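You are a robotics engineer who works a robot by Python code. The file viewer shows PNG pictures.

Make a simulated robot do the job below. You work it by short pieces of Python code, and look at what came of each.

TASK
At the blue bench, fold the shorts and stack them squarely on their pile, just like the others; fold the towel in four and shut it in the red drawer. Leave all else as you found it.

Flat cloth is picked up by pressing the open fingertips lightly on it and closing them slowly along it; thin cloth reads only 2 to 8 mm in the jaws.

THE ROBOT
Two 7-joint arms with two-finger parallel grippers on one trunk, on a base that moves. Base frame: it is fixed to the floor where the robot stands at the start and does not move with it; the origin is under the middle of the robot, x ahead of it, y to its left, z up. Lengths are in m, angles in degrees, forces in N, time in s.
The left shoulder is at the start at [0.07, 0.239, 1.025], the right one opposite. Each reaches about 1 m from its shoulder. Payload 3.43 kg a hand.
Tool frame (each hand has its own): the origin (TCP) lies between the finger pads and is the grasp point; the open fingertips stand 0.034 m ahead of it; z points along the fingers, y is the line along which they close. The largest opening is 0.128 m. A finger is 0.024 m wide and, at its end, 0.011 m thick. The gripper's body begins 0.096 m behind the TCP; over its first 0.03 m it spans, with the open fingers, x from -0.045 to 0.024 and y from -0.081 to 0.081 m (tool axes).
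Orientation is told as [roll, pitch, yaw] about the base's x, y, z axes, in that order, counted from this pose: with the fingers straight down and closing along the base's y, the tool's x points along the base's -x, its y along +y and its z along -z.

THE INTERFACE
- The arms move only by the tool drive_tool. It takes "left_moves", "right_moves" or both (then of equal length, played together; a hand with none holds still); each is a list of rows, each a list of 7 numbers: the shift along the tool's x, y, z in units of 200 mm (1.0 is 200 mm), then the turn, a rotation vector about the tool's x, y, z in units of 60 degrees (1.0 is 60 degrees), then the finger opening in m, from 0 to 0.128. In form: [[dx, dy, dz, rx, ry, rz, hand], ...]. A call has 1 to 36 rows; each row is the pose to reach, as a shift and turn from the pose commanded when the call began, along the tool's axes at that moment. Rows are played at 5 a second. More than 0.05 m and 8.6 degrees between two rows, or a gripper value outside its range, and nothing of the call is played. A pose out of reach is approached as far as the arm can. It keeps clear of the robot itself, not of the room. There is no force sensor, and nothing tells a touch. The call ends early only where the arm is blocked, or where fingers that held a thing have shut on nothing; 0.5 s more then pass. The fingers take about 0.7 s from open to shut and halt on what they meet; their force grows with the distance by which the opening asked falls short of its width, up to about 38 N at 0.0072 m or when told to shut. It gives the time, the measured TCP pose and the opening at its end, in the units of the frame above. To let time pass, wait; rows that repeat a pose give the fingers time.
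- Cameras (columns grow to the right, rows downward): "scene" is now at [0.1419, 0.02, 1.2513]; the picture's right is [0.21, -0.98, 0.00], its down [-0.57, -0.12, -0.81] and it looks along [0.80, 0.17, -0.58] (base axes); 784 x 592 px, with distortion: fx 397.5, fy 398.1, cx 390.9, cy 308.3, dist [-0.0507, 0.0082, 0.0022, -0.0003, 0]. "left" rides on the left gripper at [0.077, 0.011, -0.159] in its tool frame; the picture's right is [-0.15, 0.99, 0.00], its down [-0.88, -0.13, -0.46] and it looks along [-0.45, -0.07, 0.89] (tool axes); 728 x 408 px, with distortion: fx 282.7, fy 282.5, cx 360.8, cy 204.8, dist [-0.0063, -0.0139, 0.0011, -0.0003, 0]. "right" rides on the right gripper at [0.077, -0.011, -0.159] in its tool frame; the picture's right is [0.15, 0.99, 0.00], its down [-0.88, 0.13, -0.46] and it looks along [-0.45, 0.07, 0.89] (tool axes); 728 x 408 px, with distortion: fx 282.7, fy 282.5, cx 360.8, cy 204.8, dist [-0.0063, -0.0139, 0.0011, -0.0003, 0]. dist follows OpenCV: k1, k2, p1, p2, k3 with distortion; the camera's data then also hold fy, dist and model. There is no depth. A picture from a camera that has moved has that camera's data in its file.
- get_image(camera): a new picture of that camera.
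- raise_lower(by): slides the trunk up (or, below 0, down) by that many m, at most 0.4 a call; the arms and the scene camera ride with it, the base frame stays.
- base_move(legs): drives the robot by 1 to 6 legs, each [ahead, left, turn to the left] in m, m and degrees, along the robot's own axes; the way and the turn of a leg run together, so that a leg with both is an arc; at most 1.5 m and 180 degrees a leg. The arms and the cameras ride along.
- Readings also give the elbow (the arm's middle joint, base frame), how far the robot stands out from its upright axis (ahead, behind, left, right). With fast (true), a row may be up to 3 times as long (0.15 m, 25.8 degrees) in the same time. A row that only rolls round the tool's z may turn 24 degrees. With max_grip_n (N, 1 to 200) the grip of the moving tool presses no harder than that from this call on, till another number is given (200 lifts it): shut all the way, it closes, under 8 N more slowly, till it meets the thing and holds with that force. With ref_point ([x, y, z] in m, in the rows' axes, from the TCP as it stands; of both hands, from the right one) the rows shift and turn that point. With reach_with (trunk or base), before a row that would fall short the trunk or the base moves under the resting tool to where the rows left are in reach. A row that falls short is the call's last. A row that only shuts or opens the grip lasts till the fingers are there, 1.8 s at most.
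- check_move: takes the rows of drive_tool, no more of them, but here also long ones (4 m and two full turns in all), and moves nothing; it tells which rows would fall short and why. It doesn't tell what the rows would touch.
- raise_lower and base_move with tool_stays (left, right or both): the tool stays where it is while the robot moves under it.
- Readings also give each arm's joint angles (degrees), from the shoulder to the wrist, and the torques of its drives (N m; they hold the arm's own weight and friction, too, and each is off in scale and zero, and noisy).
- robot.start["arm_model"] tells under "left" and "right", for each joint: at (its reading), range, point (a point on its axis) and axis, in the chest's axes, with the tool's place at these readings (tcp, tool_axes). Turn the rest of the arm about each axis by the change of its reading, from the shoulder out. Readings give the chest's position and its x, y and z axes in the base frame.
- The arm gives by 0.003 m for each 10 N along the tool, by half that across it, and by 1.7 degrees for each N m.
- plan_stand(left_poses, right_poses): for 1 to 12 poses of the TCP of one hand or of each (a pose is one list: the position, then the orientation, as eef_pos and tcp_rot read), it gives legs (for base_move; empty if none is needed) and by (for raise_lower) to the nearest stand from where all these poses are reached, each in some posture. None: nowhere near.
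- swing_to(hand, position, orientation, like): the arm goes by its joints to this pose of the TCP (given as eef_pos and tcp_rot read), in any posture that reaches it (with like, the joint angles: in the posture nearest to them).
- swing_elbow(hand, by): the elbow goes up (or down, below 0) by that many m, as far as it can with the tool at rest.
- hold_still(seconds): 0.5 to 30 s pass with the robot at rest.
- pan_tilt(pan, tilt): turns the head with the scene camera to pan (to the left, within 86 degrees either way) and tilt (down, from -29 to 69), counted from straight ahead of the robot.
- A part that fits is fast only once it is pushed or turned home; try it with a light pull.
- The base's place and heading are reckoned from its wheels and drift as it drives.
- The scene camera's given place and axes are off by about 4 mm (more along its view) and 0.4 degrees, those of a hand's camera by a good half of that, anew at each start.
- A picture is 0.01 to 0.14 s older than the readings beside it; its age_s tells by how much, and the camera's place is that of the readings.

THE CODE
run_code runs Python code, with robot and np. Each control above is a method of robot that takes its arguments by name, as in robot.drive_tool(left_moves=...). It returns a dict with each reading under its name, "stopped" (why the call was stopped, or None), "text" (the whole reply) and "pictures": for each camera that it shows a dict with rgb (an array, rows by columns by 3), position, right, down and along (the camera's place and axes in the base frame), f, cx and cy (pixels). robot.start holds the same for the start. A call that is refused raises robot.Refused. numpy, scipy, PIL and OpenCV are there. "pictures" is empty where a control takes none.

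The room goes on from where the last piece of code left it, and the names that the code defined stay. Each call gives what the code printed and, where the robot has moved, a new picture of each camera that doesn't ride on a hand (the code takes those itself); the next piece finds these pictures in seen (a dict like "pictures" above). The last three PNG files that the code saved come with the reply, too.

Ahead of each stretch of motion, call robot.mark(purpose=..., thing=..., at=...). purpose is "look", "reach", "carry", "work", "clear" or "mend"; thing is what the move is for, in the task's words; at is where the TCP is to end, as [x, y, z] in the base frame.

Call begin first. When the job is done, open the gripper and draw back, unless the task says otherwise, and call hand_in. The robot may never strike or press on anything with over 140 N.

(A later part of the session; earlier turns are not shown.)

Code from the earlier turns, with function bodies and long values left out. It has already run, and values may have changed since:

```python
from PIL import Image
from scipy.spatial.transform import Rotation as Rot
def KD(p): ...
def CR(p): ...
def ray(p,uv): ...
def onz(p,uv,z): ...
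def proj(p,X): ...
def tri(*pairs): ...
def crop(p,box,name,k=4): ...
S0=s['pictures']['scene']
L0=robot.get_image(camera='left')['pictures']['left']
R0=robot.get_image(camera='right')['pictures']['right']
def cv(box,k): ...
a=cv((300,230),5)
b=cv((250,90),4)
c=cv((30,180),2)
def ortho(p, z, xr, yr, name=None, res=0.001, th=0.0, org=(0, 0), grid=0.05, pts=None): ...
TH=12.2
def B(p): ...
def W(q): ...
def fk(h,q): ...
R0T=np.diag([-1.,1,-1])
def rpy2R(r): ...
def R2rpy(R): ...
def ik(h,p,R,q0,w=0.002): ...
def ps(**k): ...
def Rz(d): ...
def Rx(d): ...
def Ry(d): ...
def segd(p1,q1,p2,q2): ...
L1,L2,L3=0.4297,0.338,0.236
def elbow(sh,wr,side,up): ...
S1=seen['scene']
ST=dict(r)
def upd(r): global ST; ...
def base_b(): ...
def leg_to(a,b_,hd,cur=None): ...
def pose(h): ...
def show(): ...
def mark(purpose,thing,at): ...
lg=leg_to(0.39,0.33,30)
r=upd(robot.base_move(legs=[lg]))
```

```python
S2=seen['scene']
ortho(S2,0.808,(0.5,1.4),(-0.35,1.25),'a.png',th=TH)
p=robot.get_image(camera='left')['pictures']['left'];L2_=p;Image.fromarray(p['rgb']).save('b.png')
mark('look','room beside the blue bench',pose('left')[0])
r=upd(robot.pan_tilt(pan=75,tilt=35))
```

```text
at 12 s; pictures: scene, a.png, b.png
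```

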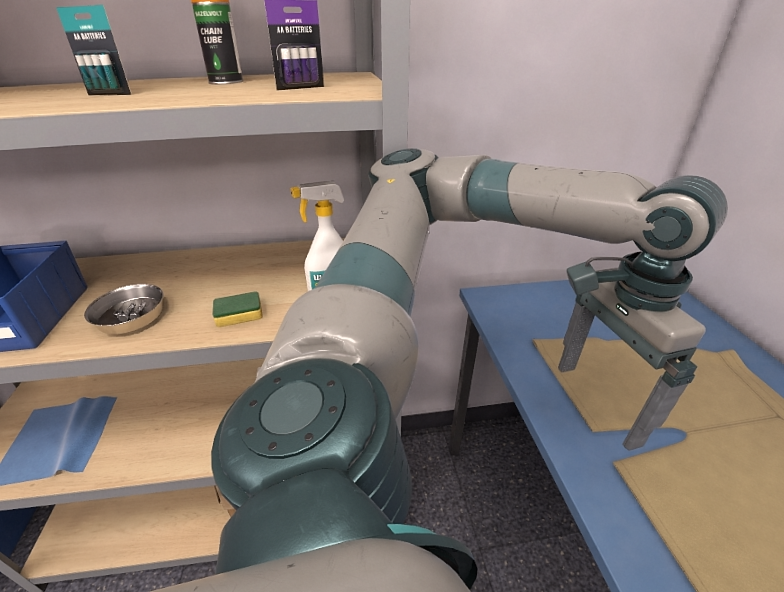

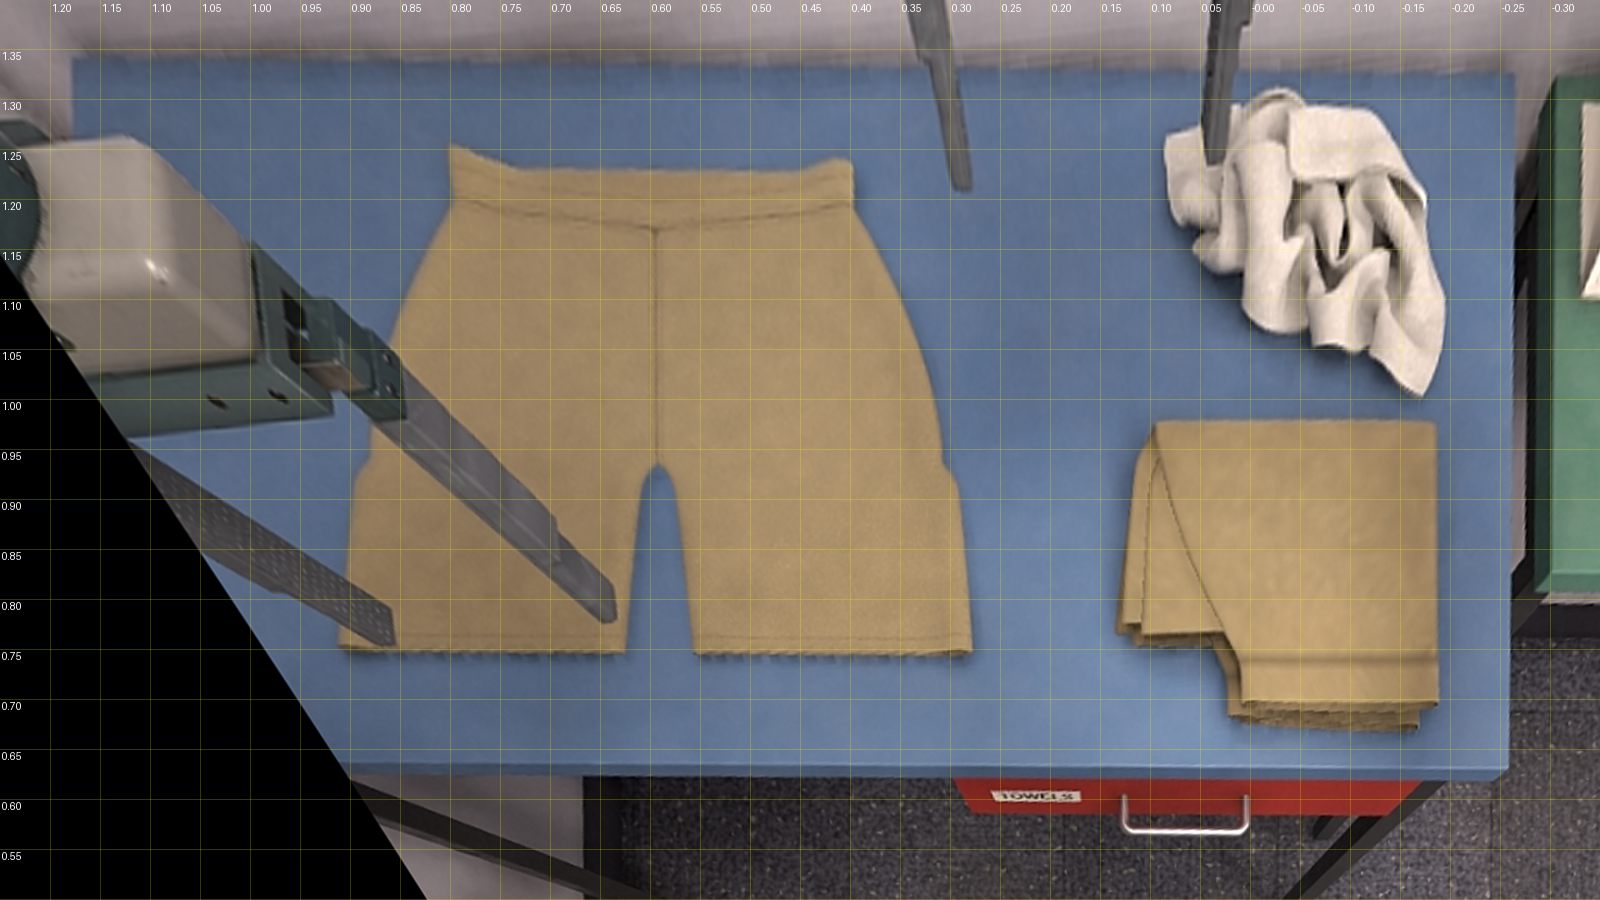

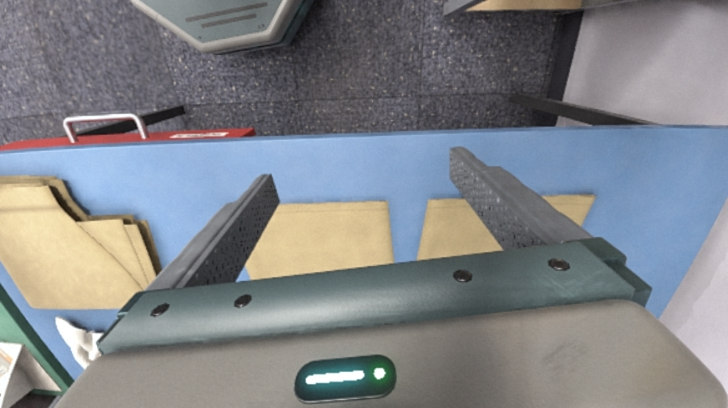

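```python
S3=seen['scene']
crop(L2_,(420,0,640,130),'a.png',5)
crop(S3,(300,0,560,300),'b.png',4)
print('foot',B(onz(L2_,(444,15),0)),B(onz(L2_,(447,3),0)))
for uv in [(383,20),(408,20),(383,140),(408,140),(402,420),(0,555),(40,590)]:
    o,d=ray(S3,uv);o=B(o);d=B(d);print(uv,[ (o+d*(bb-o[1])/d[1]).round(3) for bb in (0.85,0.9)])
print(B(onz(S3,(461,290),0.808)),B(onz(S3,(453,455),0)),B(onz(S3,(450,428),0)))
print('base corner',[B(onz(L2_,uv,0.0)) for uv in [(215,53),(290,45)]],[B(onz(L2_,uv,0.25)) for uv in [(200,50),(278,40)]])
```

```text
foot [0.3852 0.8258 0.    ] [0.3483 0.8336 0.    ]
(383, 20) [array([0.356, 0.85 , 1.469]), array([0.363, 0.9  , 1.471])]
(408, 20) [array([0.39 , 0.85 , 1.469]), array([0.4  , 0.9  , 1.471])]
(383, 140) [array([0.354, 0.85 , 1.314]), array([0.361, 0.9  , 1.303])]
(408, 140) [array([0.393, 0.85 , 1.312]), array([0.403, 0.9  , 1.302])]
(402, 420) [array([0.392, 0.85 , 0.65 ]), array([0.402, 0.9  , 0.588])]
(0, 555) [array([-0.766,  0.85 ,  0.265]), array([-0.847,  0.9  ,  0.172])]
(40, 590) [array([-0.779,  0.85 ,  0.021]), array([-0.861,  0.9  , -0.091])]
[0.628  1.1745 0.808 ] [0.6717 1.1577 0.    ] [0.6965 1.2937 0.    ]
base corner [array([ 0.4746, -0.0462,  0.    ]), array([0.4609, 0.2482, 0.    ])] [array([0.4745, 0.024 , 0.25  ]), array([0.4593, 0.2687, 0.25  ])]
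at 12 s; pictures: a.png, b.png
```

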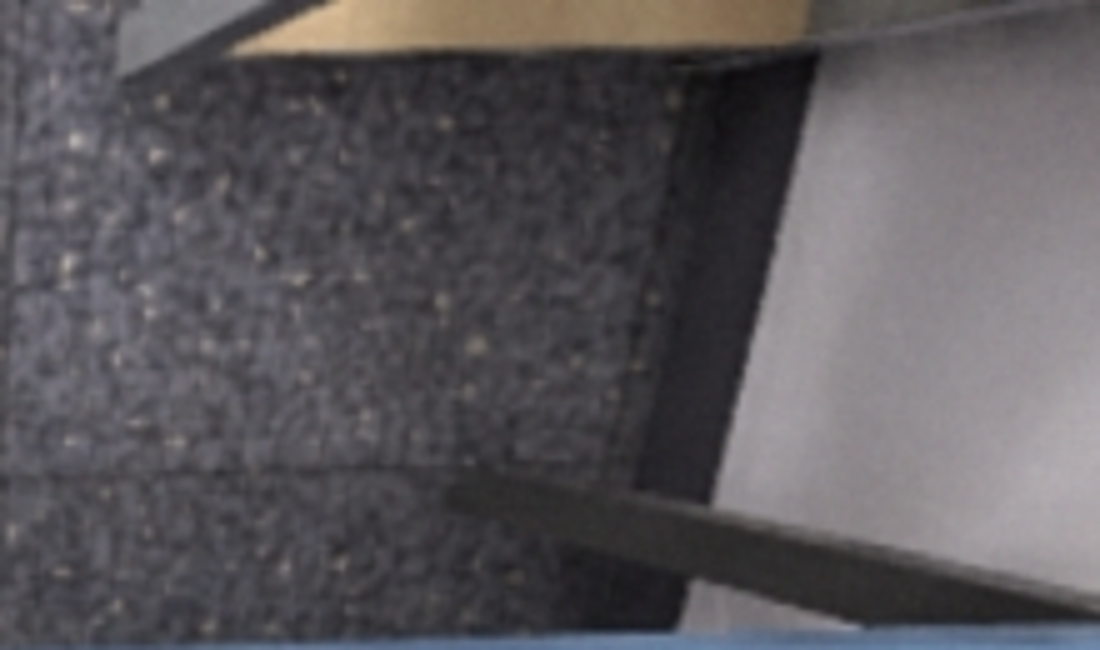

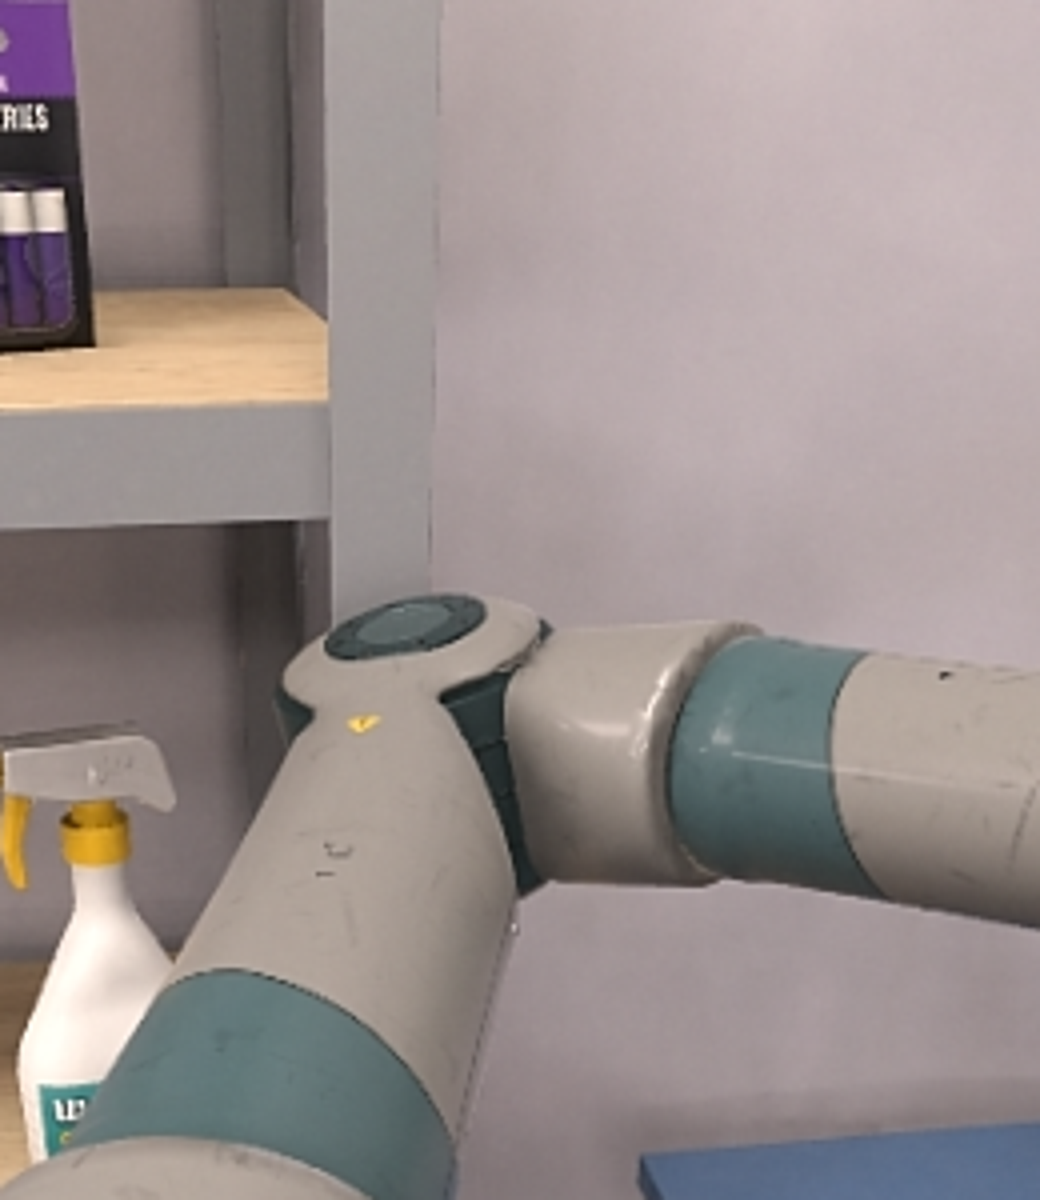

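```python
def toolR(tilt,yaw=0,pitch=0,cam=90):
    # closing axis along a (turned by yaw); tilt>0: hand to the left (+b) of the fingertips
    return Ry(-pitch)@Rz(yaw)@Rx(-tilt)@Rz(cam)@R0T
def keyposes(bc,Da):
    aF=1.21-Da;aN=0.775-Da
    K=[((1.21,0.415,0.84),(-25,-20),(0.775,0.295,0.84),(-30,0)),
       ((aF,bc-0.16,0.92),(20,20),(aN,bc-0.27,0.96),(-30,0)),
       ((aF,bc,0.96),(30,20),(aN,bc,1.02),(15,0)),
       ((aF,bc+0.09,0.92),(45,20),(aN,bc+0.15,0.97),(45,0)),
       ((aF,bc+0.14,0.88),(55,20),(aN,bc+0.23,0.91),(55,0)),
       ((aF,bc+0.18,0.84),(55,20),(aN,bc+0.30,0.84),(55,0))]
    return K
res=[]
for bc in [0.26,0.32]:
 for b0 in [0.38,0.42,0.46]:
  for hd in [-40,-30,-20,-10]:
   for hz in [1.22,1.28,1.34]:
    for upL in [10,40]:
      a0=0.41;ok=True;mind=9;maxr=0;maxw=0
      for F,tf,N,tn in keyposes(bc,0.05):
        segs={}
        for h,side,P,t,up in [('left',1,np.array(F),tf,upL),('right',-1,np.array(N),tn,10)]:
            sh=np.array([a0,b0,hz])+Rz(hd)@np.array([0.07,0.24*side,0]);z=toolR(*t)[:,2]
            wr=P-L3*z;e=elbow(sh,wr,side,up)
            if e is None: ok=False;break
            maxr=max(maxr,np.linalg.norm(wr-sh));maxw=max(maxw,np.degrees(np.arccos((wr-e)@z/L2)))
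            segs[h]=[(sh,sh,0.085),(sh,e,0.062),(e,wr,0.052),(wr,P-0.1*z,0.055)]
        if not ok:break
        for s1 in segs['left']:
            for s2 in segs['right']: mind=min(mind,segd(*s1[:2],*s2[:2])-s1[2]-s2[2])
      if ok: res.append((round(float(mind),3),bc,b0,hd,hz,upL,round(float(maxr),3),round(float(maxw))))
res.sort(reverse=True)
for x in res[:25]:print(x)
print([x for x in res if x[1]==0.32][:6])
```

```text
(0.1, 0.26, 0.46, -30, 1.34, 40, 0.749, 118)
(0.08, 0.26, 0.46, -30, 1.34, 10, 0.749, 118)
(0.059, 0.26, 0.46, -30, 1.28, 40, 0.722, 122)
(0.059, 0.26, 0.42, -20, 1.28, 40, 0.74, 122)
(0.053, 0.32, 0.46, -20, 1.28, 40, 0.752, 122)
(0.047, 0.26, 0.42, -30, 1.28, 40, 0.752, 123)
(0.044, 0.26, 0.46, -30, 1.28, 10, 0.722, 122)
(0.04, 0.26, 0.46, -40, 1.28, 40, 0.734, 122)
(0.04, 0.26, 0.42, -20, 1.28, 10, 0.74, 122)
(0.032, 0.32, 0.46, -20, 1.28, 10, 0.752, 122)
(0.028, 0.26, 0.46, -40, 1.28, 10, 0.734, 122)
(0.028, 0.26, 0.42, -30, 1.28, 10, 0.752, 123)
(0.023, 0.26, 0.42, -20, 1.22, 40, 0.731, 126)
(0.022, 0.26, 0.38, -10, 1.22, 40, 0.751, 125)
(0.021, 0.26, 0.46, -30, 1.22, 40, 0.713, 126)
(0.016, 0.32, 0.46, -20, 1.22, 40, 0.73, 126)
(0.016, 0.32, 0.42, -10, 1.22, 40, 0.749, 126)
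(0.013, 0.26, 0.46, -30, 1.22, 10, 0.713, 126)
(0.013, 0.26, 0.42, -20, 1.22, 10, 0.731, 126)
(0.01, 0.26, 0.38, -20, 1.22, 40, 0.747, 127)
(0.008, 0.26, 0.38, -10, 1.22, 10, 0.751, 125)
(0.006, 0.26, 0.42, -30, 1.22, 40, 0.729, 127)
(0.002, 0.32, 0.46, -20, 1.22, 10, 0.73, 126)
(0.0, 0.32, 0.46, -30, 1.22, 40, 0.745, 127)
(-0.002, 0.32, 0.42, -10, 1.22, 10, 0.749, 126)
[(0.053, 0.32, 0.46, -20, 1.28, 40, 0.752, 122), (0.032, 0.32, 0.46, -20, 1.28, 10, 0.752, 122), (0.016, 0.32, 0.46, -20, 1.22, 40, 0.73, 126), (0.016, 0.32, 0.42, -10, 1.22, 40, 0.749, 126), (0.002, 0.32, 0.46, -20, 1.22, 10, 0.73, 126), (0.0, 0.32, 0.46, -30, 1.22, 40, 0.745, 127)]
at 12 s; pictures: none, as the robot has not moved
```

```python
from scipy.interpolate import PchipInterpolator, CubicSpline
from scipy.spatial.transform import Slerp
CMD={}
def sync(*hs):
    for h in hs or ('left','right'):
        p,R=pose(h);CMD[h]=[p,R,CMD[h][2] if h in CMD else 0.128]
sync()
def ease(n):
    # trapezoid speed profile, n rows
    k=np.arange(1,n+1);m=max(1,min(3,n//3))
    v=np.minimum(np.minimum(k/(m+1.),(n+1-k)/(m+1.)),1.0);return np.cumsum(v)/v.sum()
def interp(h,wps,u,ts=None):
    P=[CMD[h]]+[[np.array(w[0],float) if w[0] is not None else None,w[1],w[2]] for w in wps]
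    for i in range(1,len(P)):
        for j in range(3):
            if P[i][j] is None:P[i][j]=P[i-1][j]
    pos=np.array([x[0] for x in P])
    if ts is None:
        d=np.array([max(np.linalg.norm(pos[i+1]-pos[i]),0.3*Rot.from_matrix(P[i+1][1]@P[i][1].T).magnitude(),1e-4) for i in range(len(P)-1)])
        t=np.r_[0,np.cumsum(d)]/d.sum()
    else: t=np.r_[0,ts]
    u=np.clip(u,0,1);t[-1]=1
    pp=PchipInterpolator(t,pos)(u);RR=Slerp(t,Rot.from_matrix([x[1] for x in P]))(u).as_matrix();ww=np.interp(u,t,[x[2] for x in P])
    return [[pp[i],RR[i],float(ww[i])] for i in range(len(u))]
def torows(h,seq):
    p0,R0_,_=CMD[h]
    return [[*map(float,R0_.T@(p-p0)/0.2),*map(float,np.degrees(Rot.from_matrix(R0_.T@R).as_rotvec())/60),float(np.clip(w,0,0.128))] for p,R,w in seq]
def steps(h,seq):
    S=[CMD[h]]+seq
    return max(np.linalg.norm(S[i+1][0]-S[i][0]) for i in range(len(seq))),max(np.degrees(Rot.from_matrix(S[i+1][1]@S[i][1].T).magnitude()) for i in range(len(seq)))
def plan(left=None,right=None,v=0.045,rv=8.2,ts=None,n=None):
    hs={k:w for k,w in (('left',left),('right',right)) if w}
    for nn in ([n] if n else range(1,120)):
        sq={h:interp(h,w,ease(nn),ts) for h,w in hs.items()}
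        if n or all(steps(h,q)[0]<=v and steps(h,q)[1]<=rv for h,q in sq.items()):break
    return sq
def check(sq):
    r=robot.check_move(**{h+'_moves':torows(h,q) for h,q in sq.items()});print(len(list(sq.values())[0]),'rows:',r['text'])
def play(sq,quiet=False,**kw):
    n=len(list(sq.values())[0])
    for i in range(0,n,36):
        part={h:q[i:i+36] for h,q in sq.items()}
        r=upd(robot.drive_tool(**{h+'_moves':torows(h,q) for h,q in part.items()},**kw))
        for h,q in part.items(): CMD[h]=list(q[-1])
        if r['stopped']:
            print('STOPPED',r['stopped']);sync(*sq.keys());break
    if not quiet:
        show()
        for h in sq: print('err',h,(pose(h)[0]-CMD[h][0]).round(4))
    return r
def reframe(p,R,frm,to):
    # pose seen from stand frm -> same robot-relative pose at stand to
    M=Rz(to[2]-frm[2]);return M@(np.array(p)-[frm[0],frm[1],0])+[to[0],to[1],0],M@R
def simq(h,seq,st=None,hz=None,q0=None,verbose=True):
    st=base_b() if st is None else st;hz=ST['chest position'][2] if hz is None else hz
    q=np.array(ST[h+'_joint angles'] if q0 is None else q0,float);out=[]
    for i,(p,R,_) in enumerate(seq):
        M=Rz(-st[2]);q,e=ik(h,M@(p-[st[0],st[1],hz]),M@R,q)
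        pts=fk(h,q)[2];el=M.T@pts[3]+[st[0],st[1],hz];out.append((q,e,el))
        if verbose and (i%3==2 or i==len(seq)-1):print(i,q.round(0),round(e,4),el.round(2))
    return out
STAND=(0.41,0.45,-25)
RF=toolR(-25,-20,cam=90);RN=toolR(-30,0,cam=-90)
pF,rF=reframe([1.19,0.41,0.93-0.055],RF,STAND,base_b());pN,rN=reframe([0.775,0.27,0.95-0.055],RN,STAND,base_b())
pF[2]=0.96;pN[2]=0.96
print(pF,pN)
sq=plan(left=[(pF,rF,0.06)],right=[(pN,rN,0.06)])
check(sq)
for h in sq: o=simq(h,sq[h])
```

```text
[0.8868 0.488  0.96  ] [0.6061 0.1518 0.96  ]
15 rows: every row is in reach
2 [ 99.  64. -89. 125.  95. -96.  72.] 0.0 [0.41 0.75 1.26]
5 [ 97.  55. -93. 115.  86. -97.  95.] 0.0 [0.47 0.72 1.25]
8 [ 94.  44. -96. 102.  80. -98. 115.] 0.0 [0.53 0.67 1.25]
11 [  91.   33.  -97.   82.   77. -100.  131.] 0.0 [0.59 0.6  1.23]
14 [  89.   26.  -98.   69.   76. -101.  137.] 0.0 [0.62 0.56 1.22]
2 [ 98.  20. -86.  91. -78.  96. -99.] 0.0 [ 0.71 -0.19  1.29]
5 [ 94.  24. -86. 101. -75.  89. -78.] 0.0 [ 0.71 -0.21  1.26]
8 [ 89.  28. -86. 111. -76.  80. -58.] 0.0 [ 0.7  -0.24  1.22]
11 [ 83.  32. -88. 121. -81.  69. -37.] 0.0 [ 0.69 -0.27  1.18]
14 [ 80.  34. -89. 126. -86.  64. -26.] 0.0 [ 0.68 -0.29  1.16]
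at 12 s; pictures: scene
```

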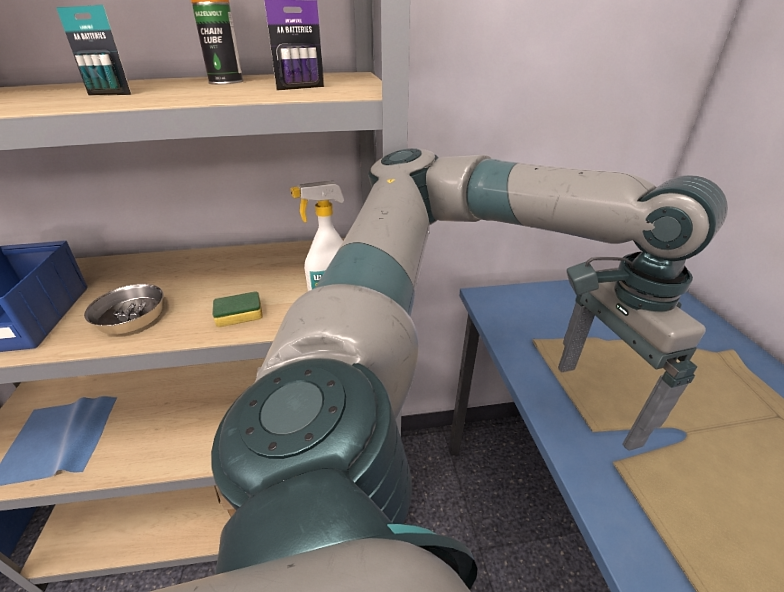

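```python
pF[2]=0.92;pN[2]=0.92
sq=plan(left=[(pF,rF,0.06)],right=[(pN,rN,0.06)])
mark('reach','shorts',pF)
r=play(sq)
r=upd(robot.pan_tilt(pan=22,tilt=56))
```

```text
t 16.6 stopped None base [0.2008 0.1145 6.5   ] chest z 1.2201
left [0.8856 0.4876 0.9207] rpy [  0.1 -25.2 101.4] w 0.06 elbow [0.618 0.565 1.195] 
   q [87.0, 26.9, -98.1, 70.7, 74.1, -99.2, 139.2] tau [32.15, -0.63, 9.85, 0.22, -0.21, -0.39, -0.03]
right [0.6055 0.1504 0.9207] rpy [  0.1  29.9 -58.7] w 0.06 elbow [ 0.678 -0.289  1.13 ] 
   q [76.0, 33.9, -89.6, 126.1, -91.6, 63.4, -25.8] tau [20.59, 4.34, 9.74, 4.29, 0.5, -0.95, 0.12]
err left [-0.0012 -0.0004  0.0007]
err right [-0.0006 -0.0013  0.0007]
at 18 s; pictures: scene
```

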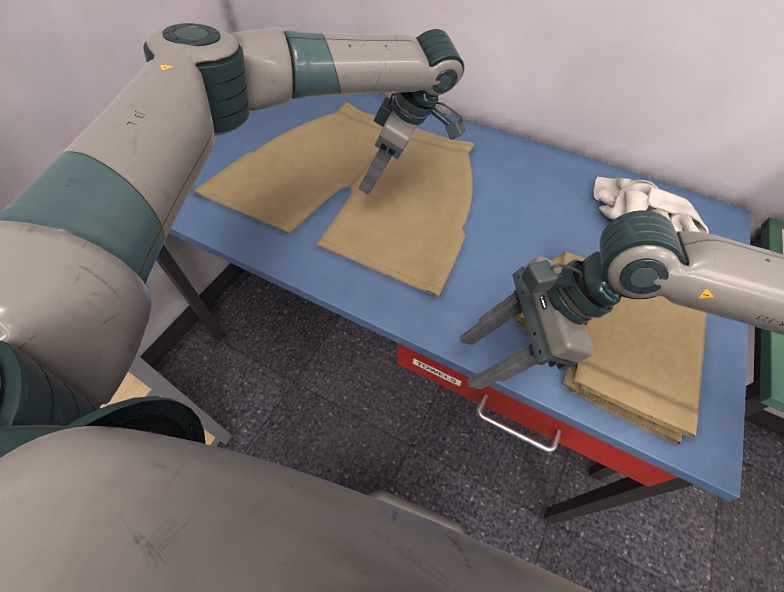

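```python
def cam(c,name=None,k=2):
    p=robot.get_image(camera=c)['pictures'][c]
    if name: Image.fromarray(p['rgb']).resize((p['rgb'].shape[1]*k,p['rgb'].shape[0]*k),Image.BICUBIC).save(name)
    return p
S4=seen['scene'];L4=cam('left');R4=cam('right')
mark('reach','shorts',[1.19,0.41,0.978])
r=upd(robot.raise_lower(by=0.058))
lg=leg_to(*STAND);print(lg)
r=upd(robot.base_move(legs=[lg]));sync();show()
L5=cam('left','a.png');R5=cam('right','b.png')
```

```text
[0.15445416806809922, 0.36934850029295463, -31.5]
t 22.6 stopped None base [  0.4115   0.4431 -24.9   ] chest z 1.2823
left [1.191  0.4128 0.9783] rpy [  0.1 -25.1  70.3] w 0.06 elbow [1.001 0.617 1.255] 
   q [86.6, 26.8, -98.0, 70.5, 73.8, -99.0, 139.2] tau [31.37, -0.3, 9.64, 0.79, -0.2, -0.46, -0.02]
right [0.7769 0.2699 0.9786] rpy [  0.1  29.9 -89.8] w 0.06 elbow [ 0.612 -0.145  1.192] 
   q [76.0, 33.9, -90.3, 126.0, -92.0, 62.9, -25.8] tau [20.56, 3.65, 9.63, 4.47, 0.49, -0.85, 0.11]
at 23 s; pictures: scene, a.png, b.png
```

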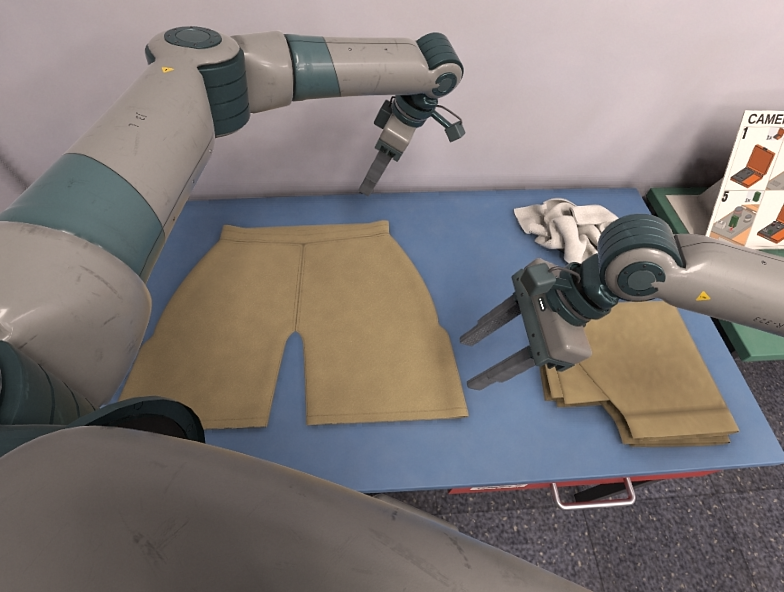

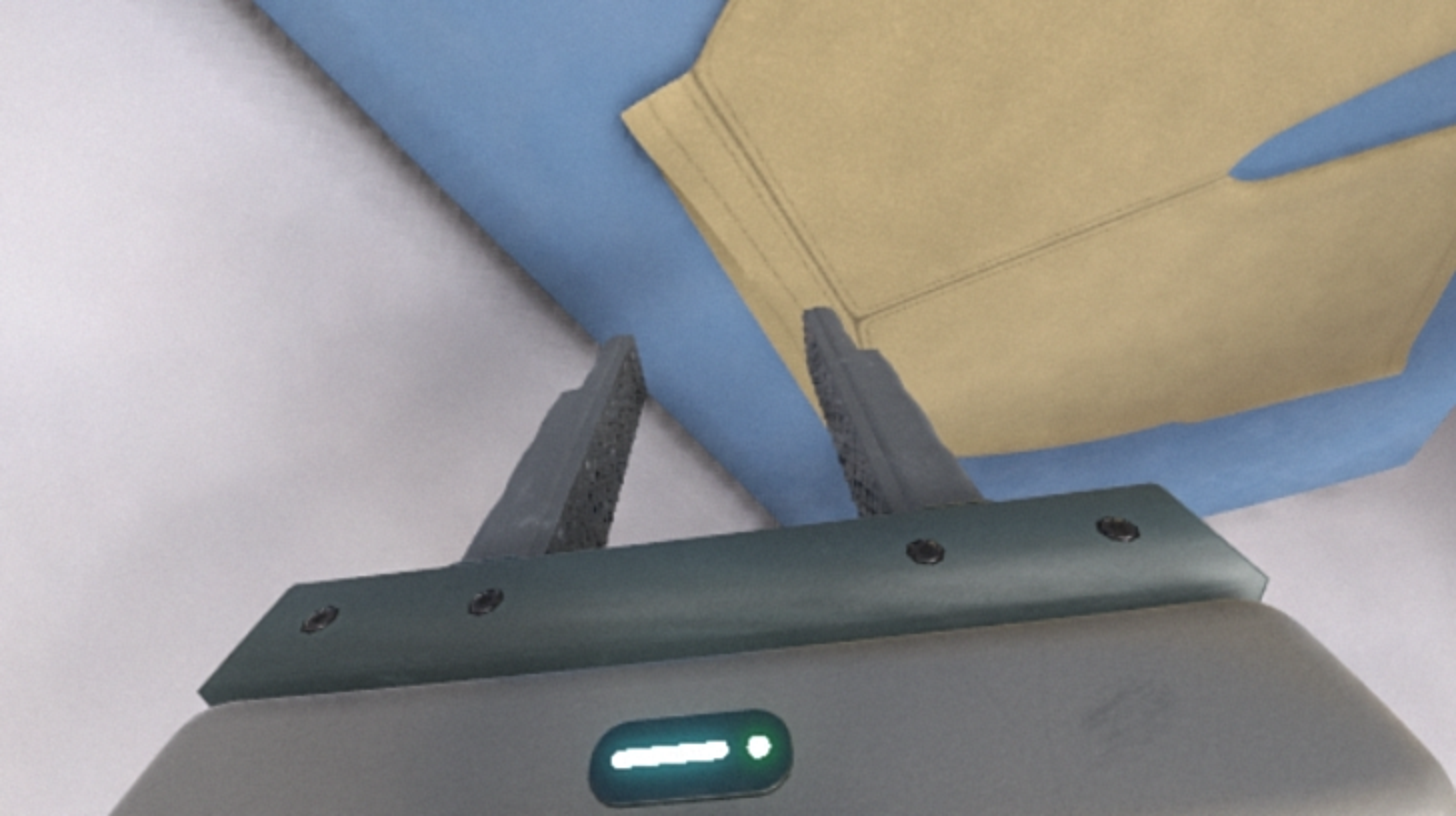

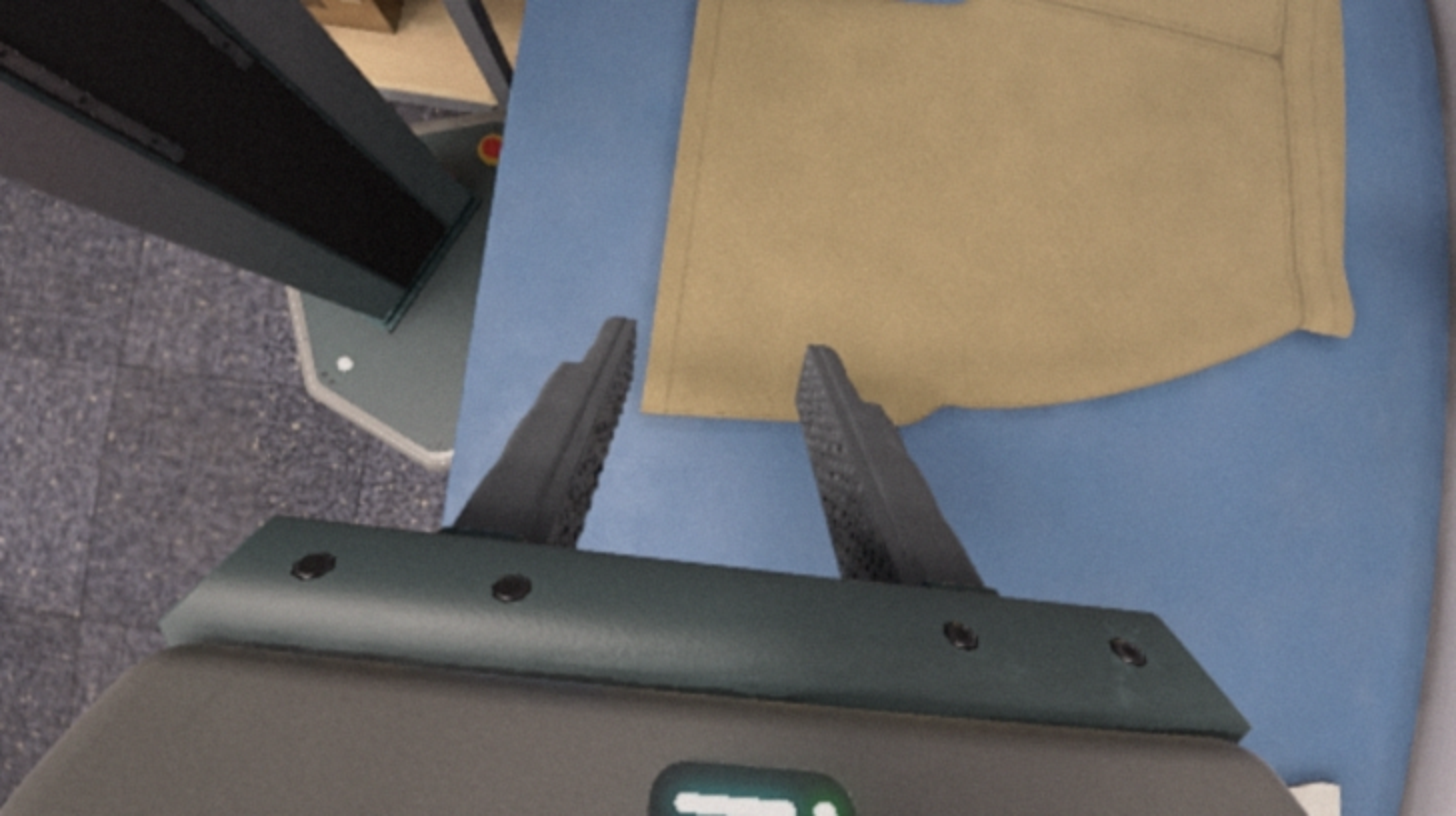

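```python
S5=seen['scene']
h2=lambda X,Y:(X/2-.5,Y/2-.5)
crop(S5,(200,200,500,440),'a.png',5)
def T(*pairs):
    X,e=tri(*pairs);return B(X).round(4),e
print('seam junction',T((L5,h2(858,319)),(R5,h2(1281,57))))
print('band corner',T((L5,h2(692,70)),(R5,h2(1298,331))))
print('waist corner',T((L5,h2(621,116)),(R5,h2(1350,337))))
for z in (0.808,):
    print('R hem corner',B(onz(R5,h2(642,412),z+.004)),'edge',B(onz(R5,h2(446,500),z)),B(onz(R5,h2(520,30),z)))
    print('L corner',B(onz(L5,h2(621,116),z+.006)),B(onz(L5,h2(692,70),z+.004)),B(onz(L5,h2(1228,175),z+.004)),B(onz(L5,h2(1403,375),z+.004)))
print('column',[B(onz(R5,h2(*uv),0.22)) for uv in [(388,328),(476,198)]])
ortho(S5,0.812,(0.6,1.38),(0.1,1.0),'b.png',th=TH)
o1=ortho(L5,0.812,(0.6,1.38),(0.1,1.0),th=TH);o2=ortho(R5,0.812,(0.6,1.38),(0.1,1.0),th=TH);o3=ortho(S5,0.812,(0.6,1.38),(0.1,1.0),th=TH)
Image.fromarray(np.dstack([o1[...,0],o2[...,0],o3[...,0]])).resize((1350,1170)).save('c.png')
```

```text
seam junction (array([1.1588, 0.5835, 0.8031]), [0.0016, 0.0016])
band corner (array([1.1806, 0.3849, 0.8044]), [0.0009, 0.0009])
waist corner (array([1.2204, 0.3859, 0.8076]), [0.0003, 0.0003])
R hem corner [0.7411 0.2673 0.812 ] edge [0.634  0.2007 0.808 ] [0.6332 0.4934 0.808 ]
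L corner [1.2185 0.3839 0.814 ] [1.1794 0.3832 0.812 ] [0.9399 0.5723 0.812 ] [0.7488 0.8843 0.812 ]
column [array([0.2788, 0.3661, 0.22  ]), array([0.3826, 0.5983, 0.22  ])]
at 23 s; pictures: a.png, b.png, c.png
```

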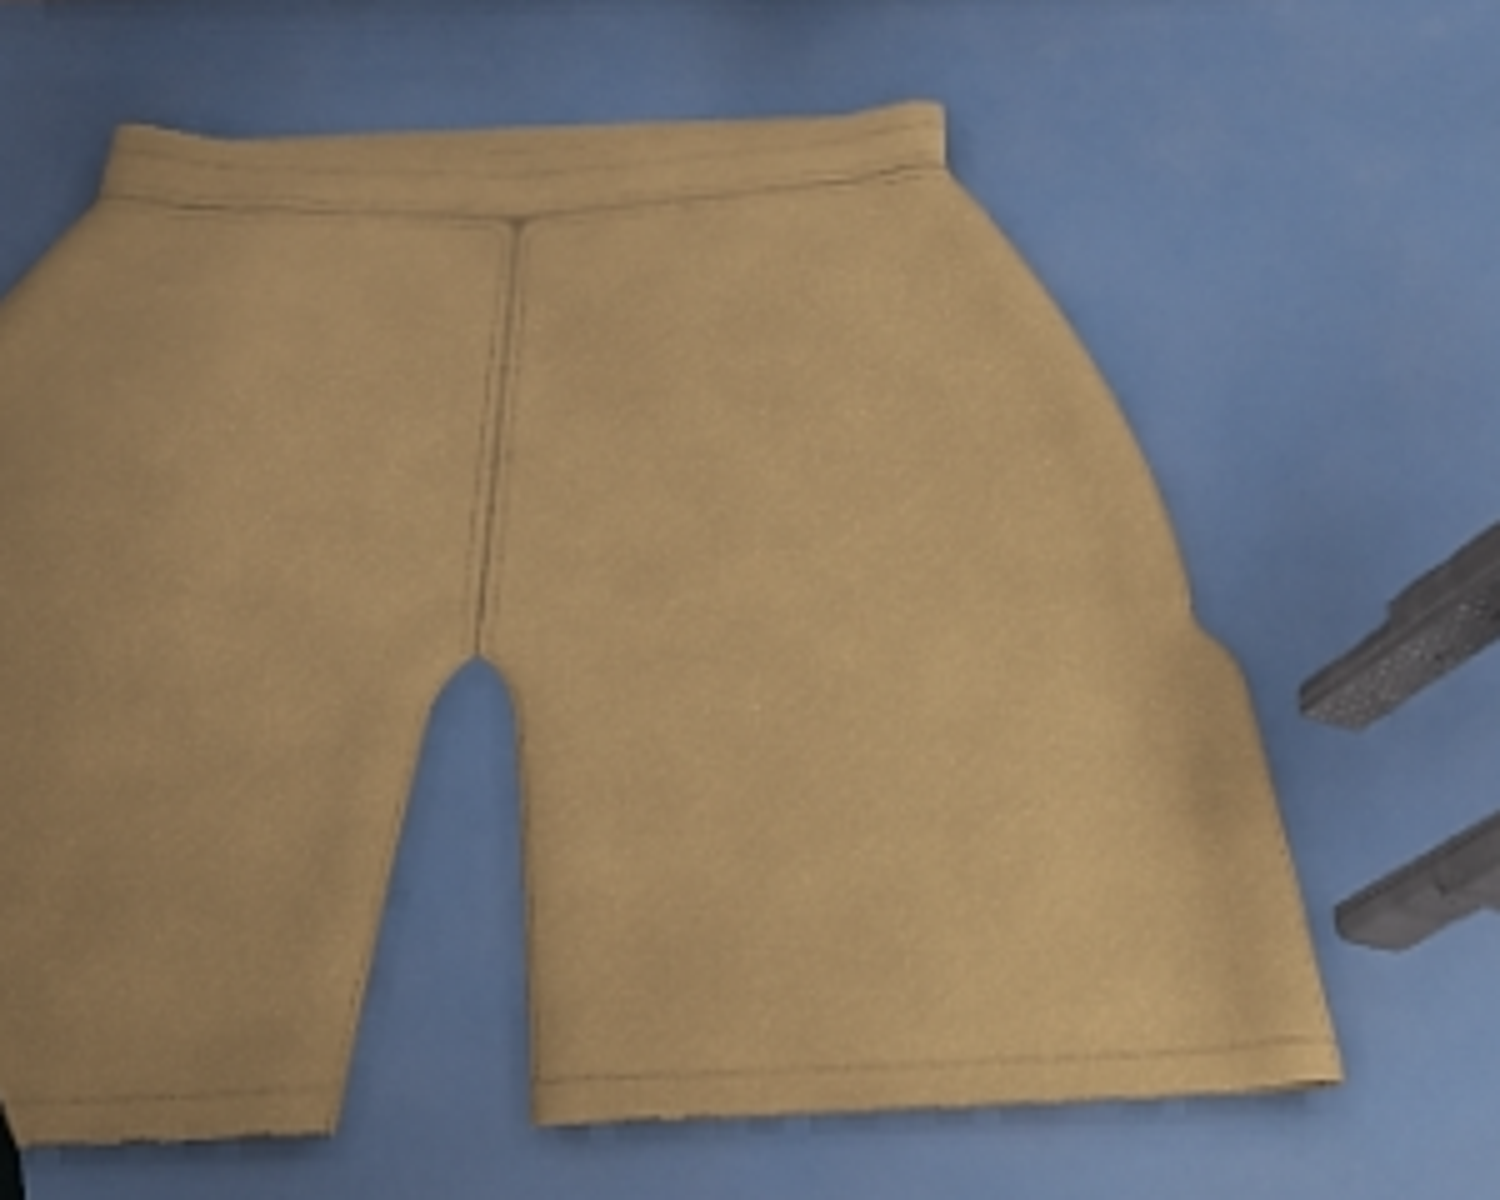

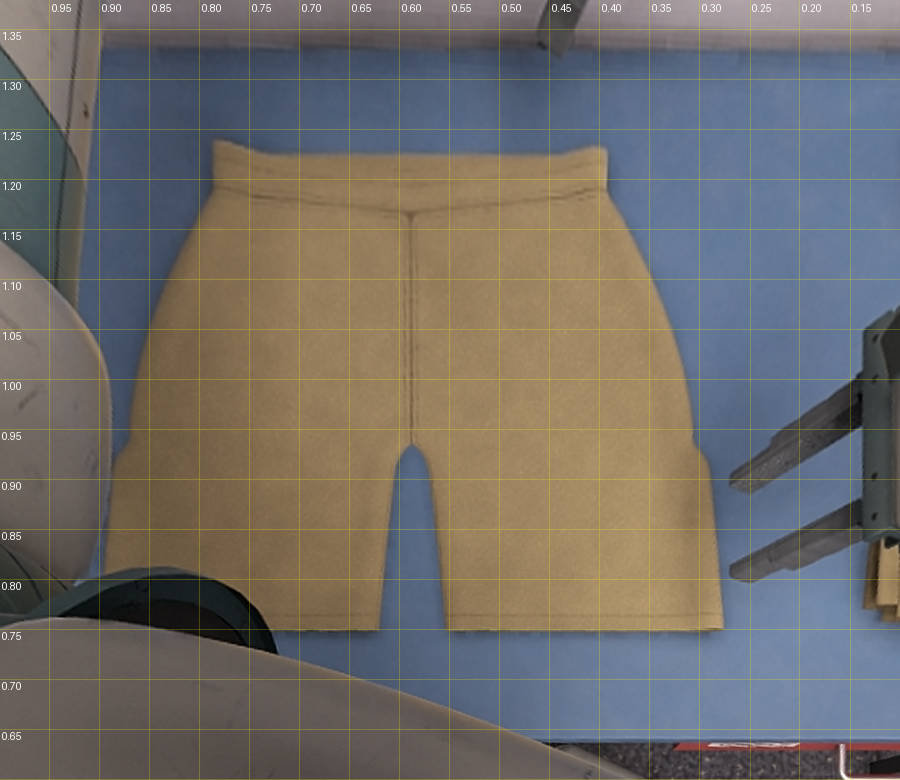

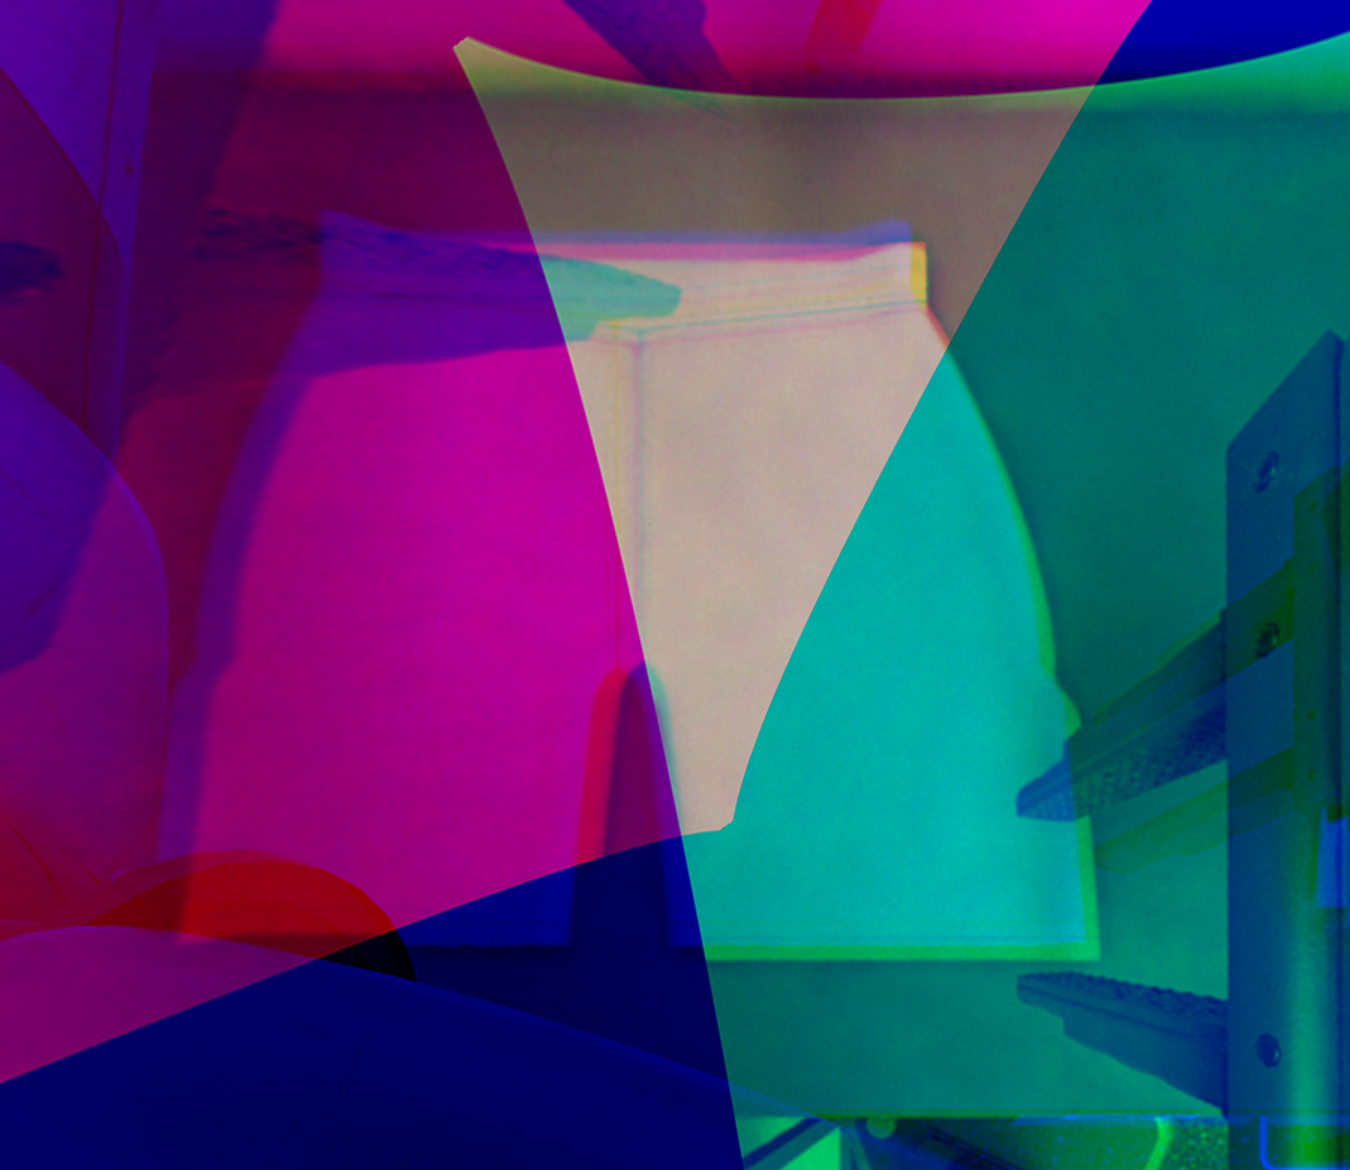

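```python
a5=cv((200,200),5)
OBS=[[('s',S5,a5(517,222)),('l',L5,h2(858,319)),('r',R5,h2(1281,57))],
[('s',S5,a5(946,172)),('l',L5,h2(692,70)),('r',R5,h2(1298,331))],
[('s',S5,a5(478,657)),('l',L5,h2(1228,175))],
[('s',S5,a5(1345,1082)),('r',R5,h2(642,412))],
[('s',S5,a5(942,103)),('l',L5,h2(621,116)),('r',R5,h2(1350,337))],
[('s',S0,a(1200,620)),('l',L0,c(27,374))],
[('s',S0,a(459,767)),('r',R0,b(912,250))],
[('s',S0,a(73,767)),('r',R0,b(1352,225)),('l',L0,c(545,158))],
[('s',S0,a(452,848)),('r',R0,b(935,128))],
[('s',S0,a(62,850)),('r',R0,b(1382,103)),('l',L0,c(517,119))],
[('s',S0,a(937,468)),('r',R0,b(388,568))],
[('s',S0,a(130,366)),('r',R0,b(1418,708))],
[('s',S0,a(940,858)),('r',R0,b(350,238))],
[('s',S0,(438/2-.5,803/2-.5)),('l',L0,c(797,40))]]
Image.fromarray(S4['rgb']).crop((180,80,500,320)).resize((1280,960),Image.BICUBIC).save('a.png')
Image.fromarray(L4['rgb']).resize((1456,816),Image.BICUBIC).save('b.png')
Image.fromarray(R4['rgb']).resize((1456,816),Image.BICUBIC).save('c.png')
```

```text
at 23 s; pictures: a.png, b.png, c.png
```

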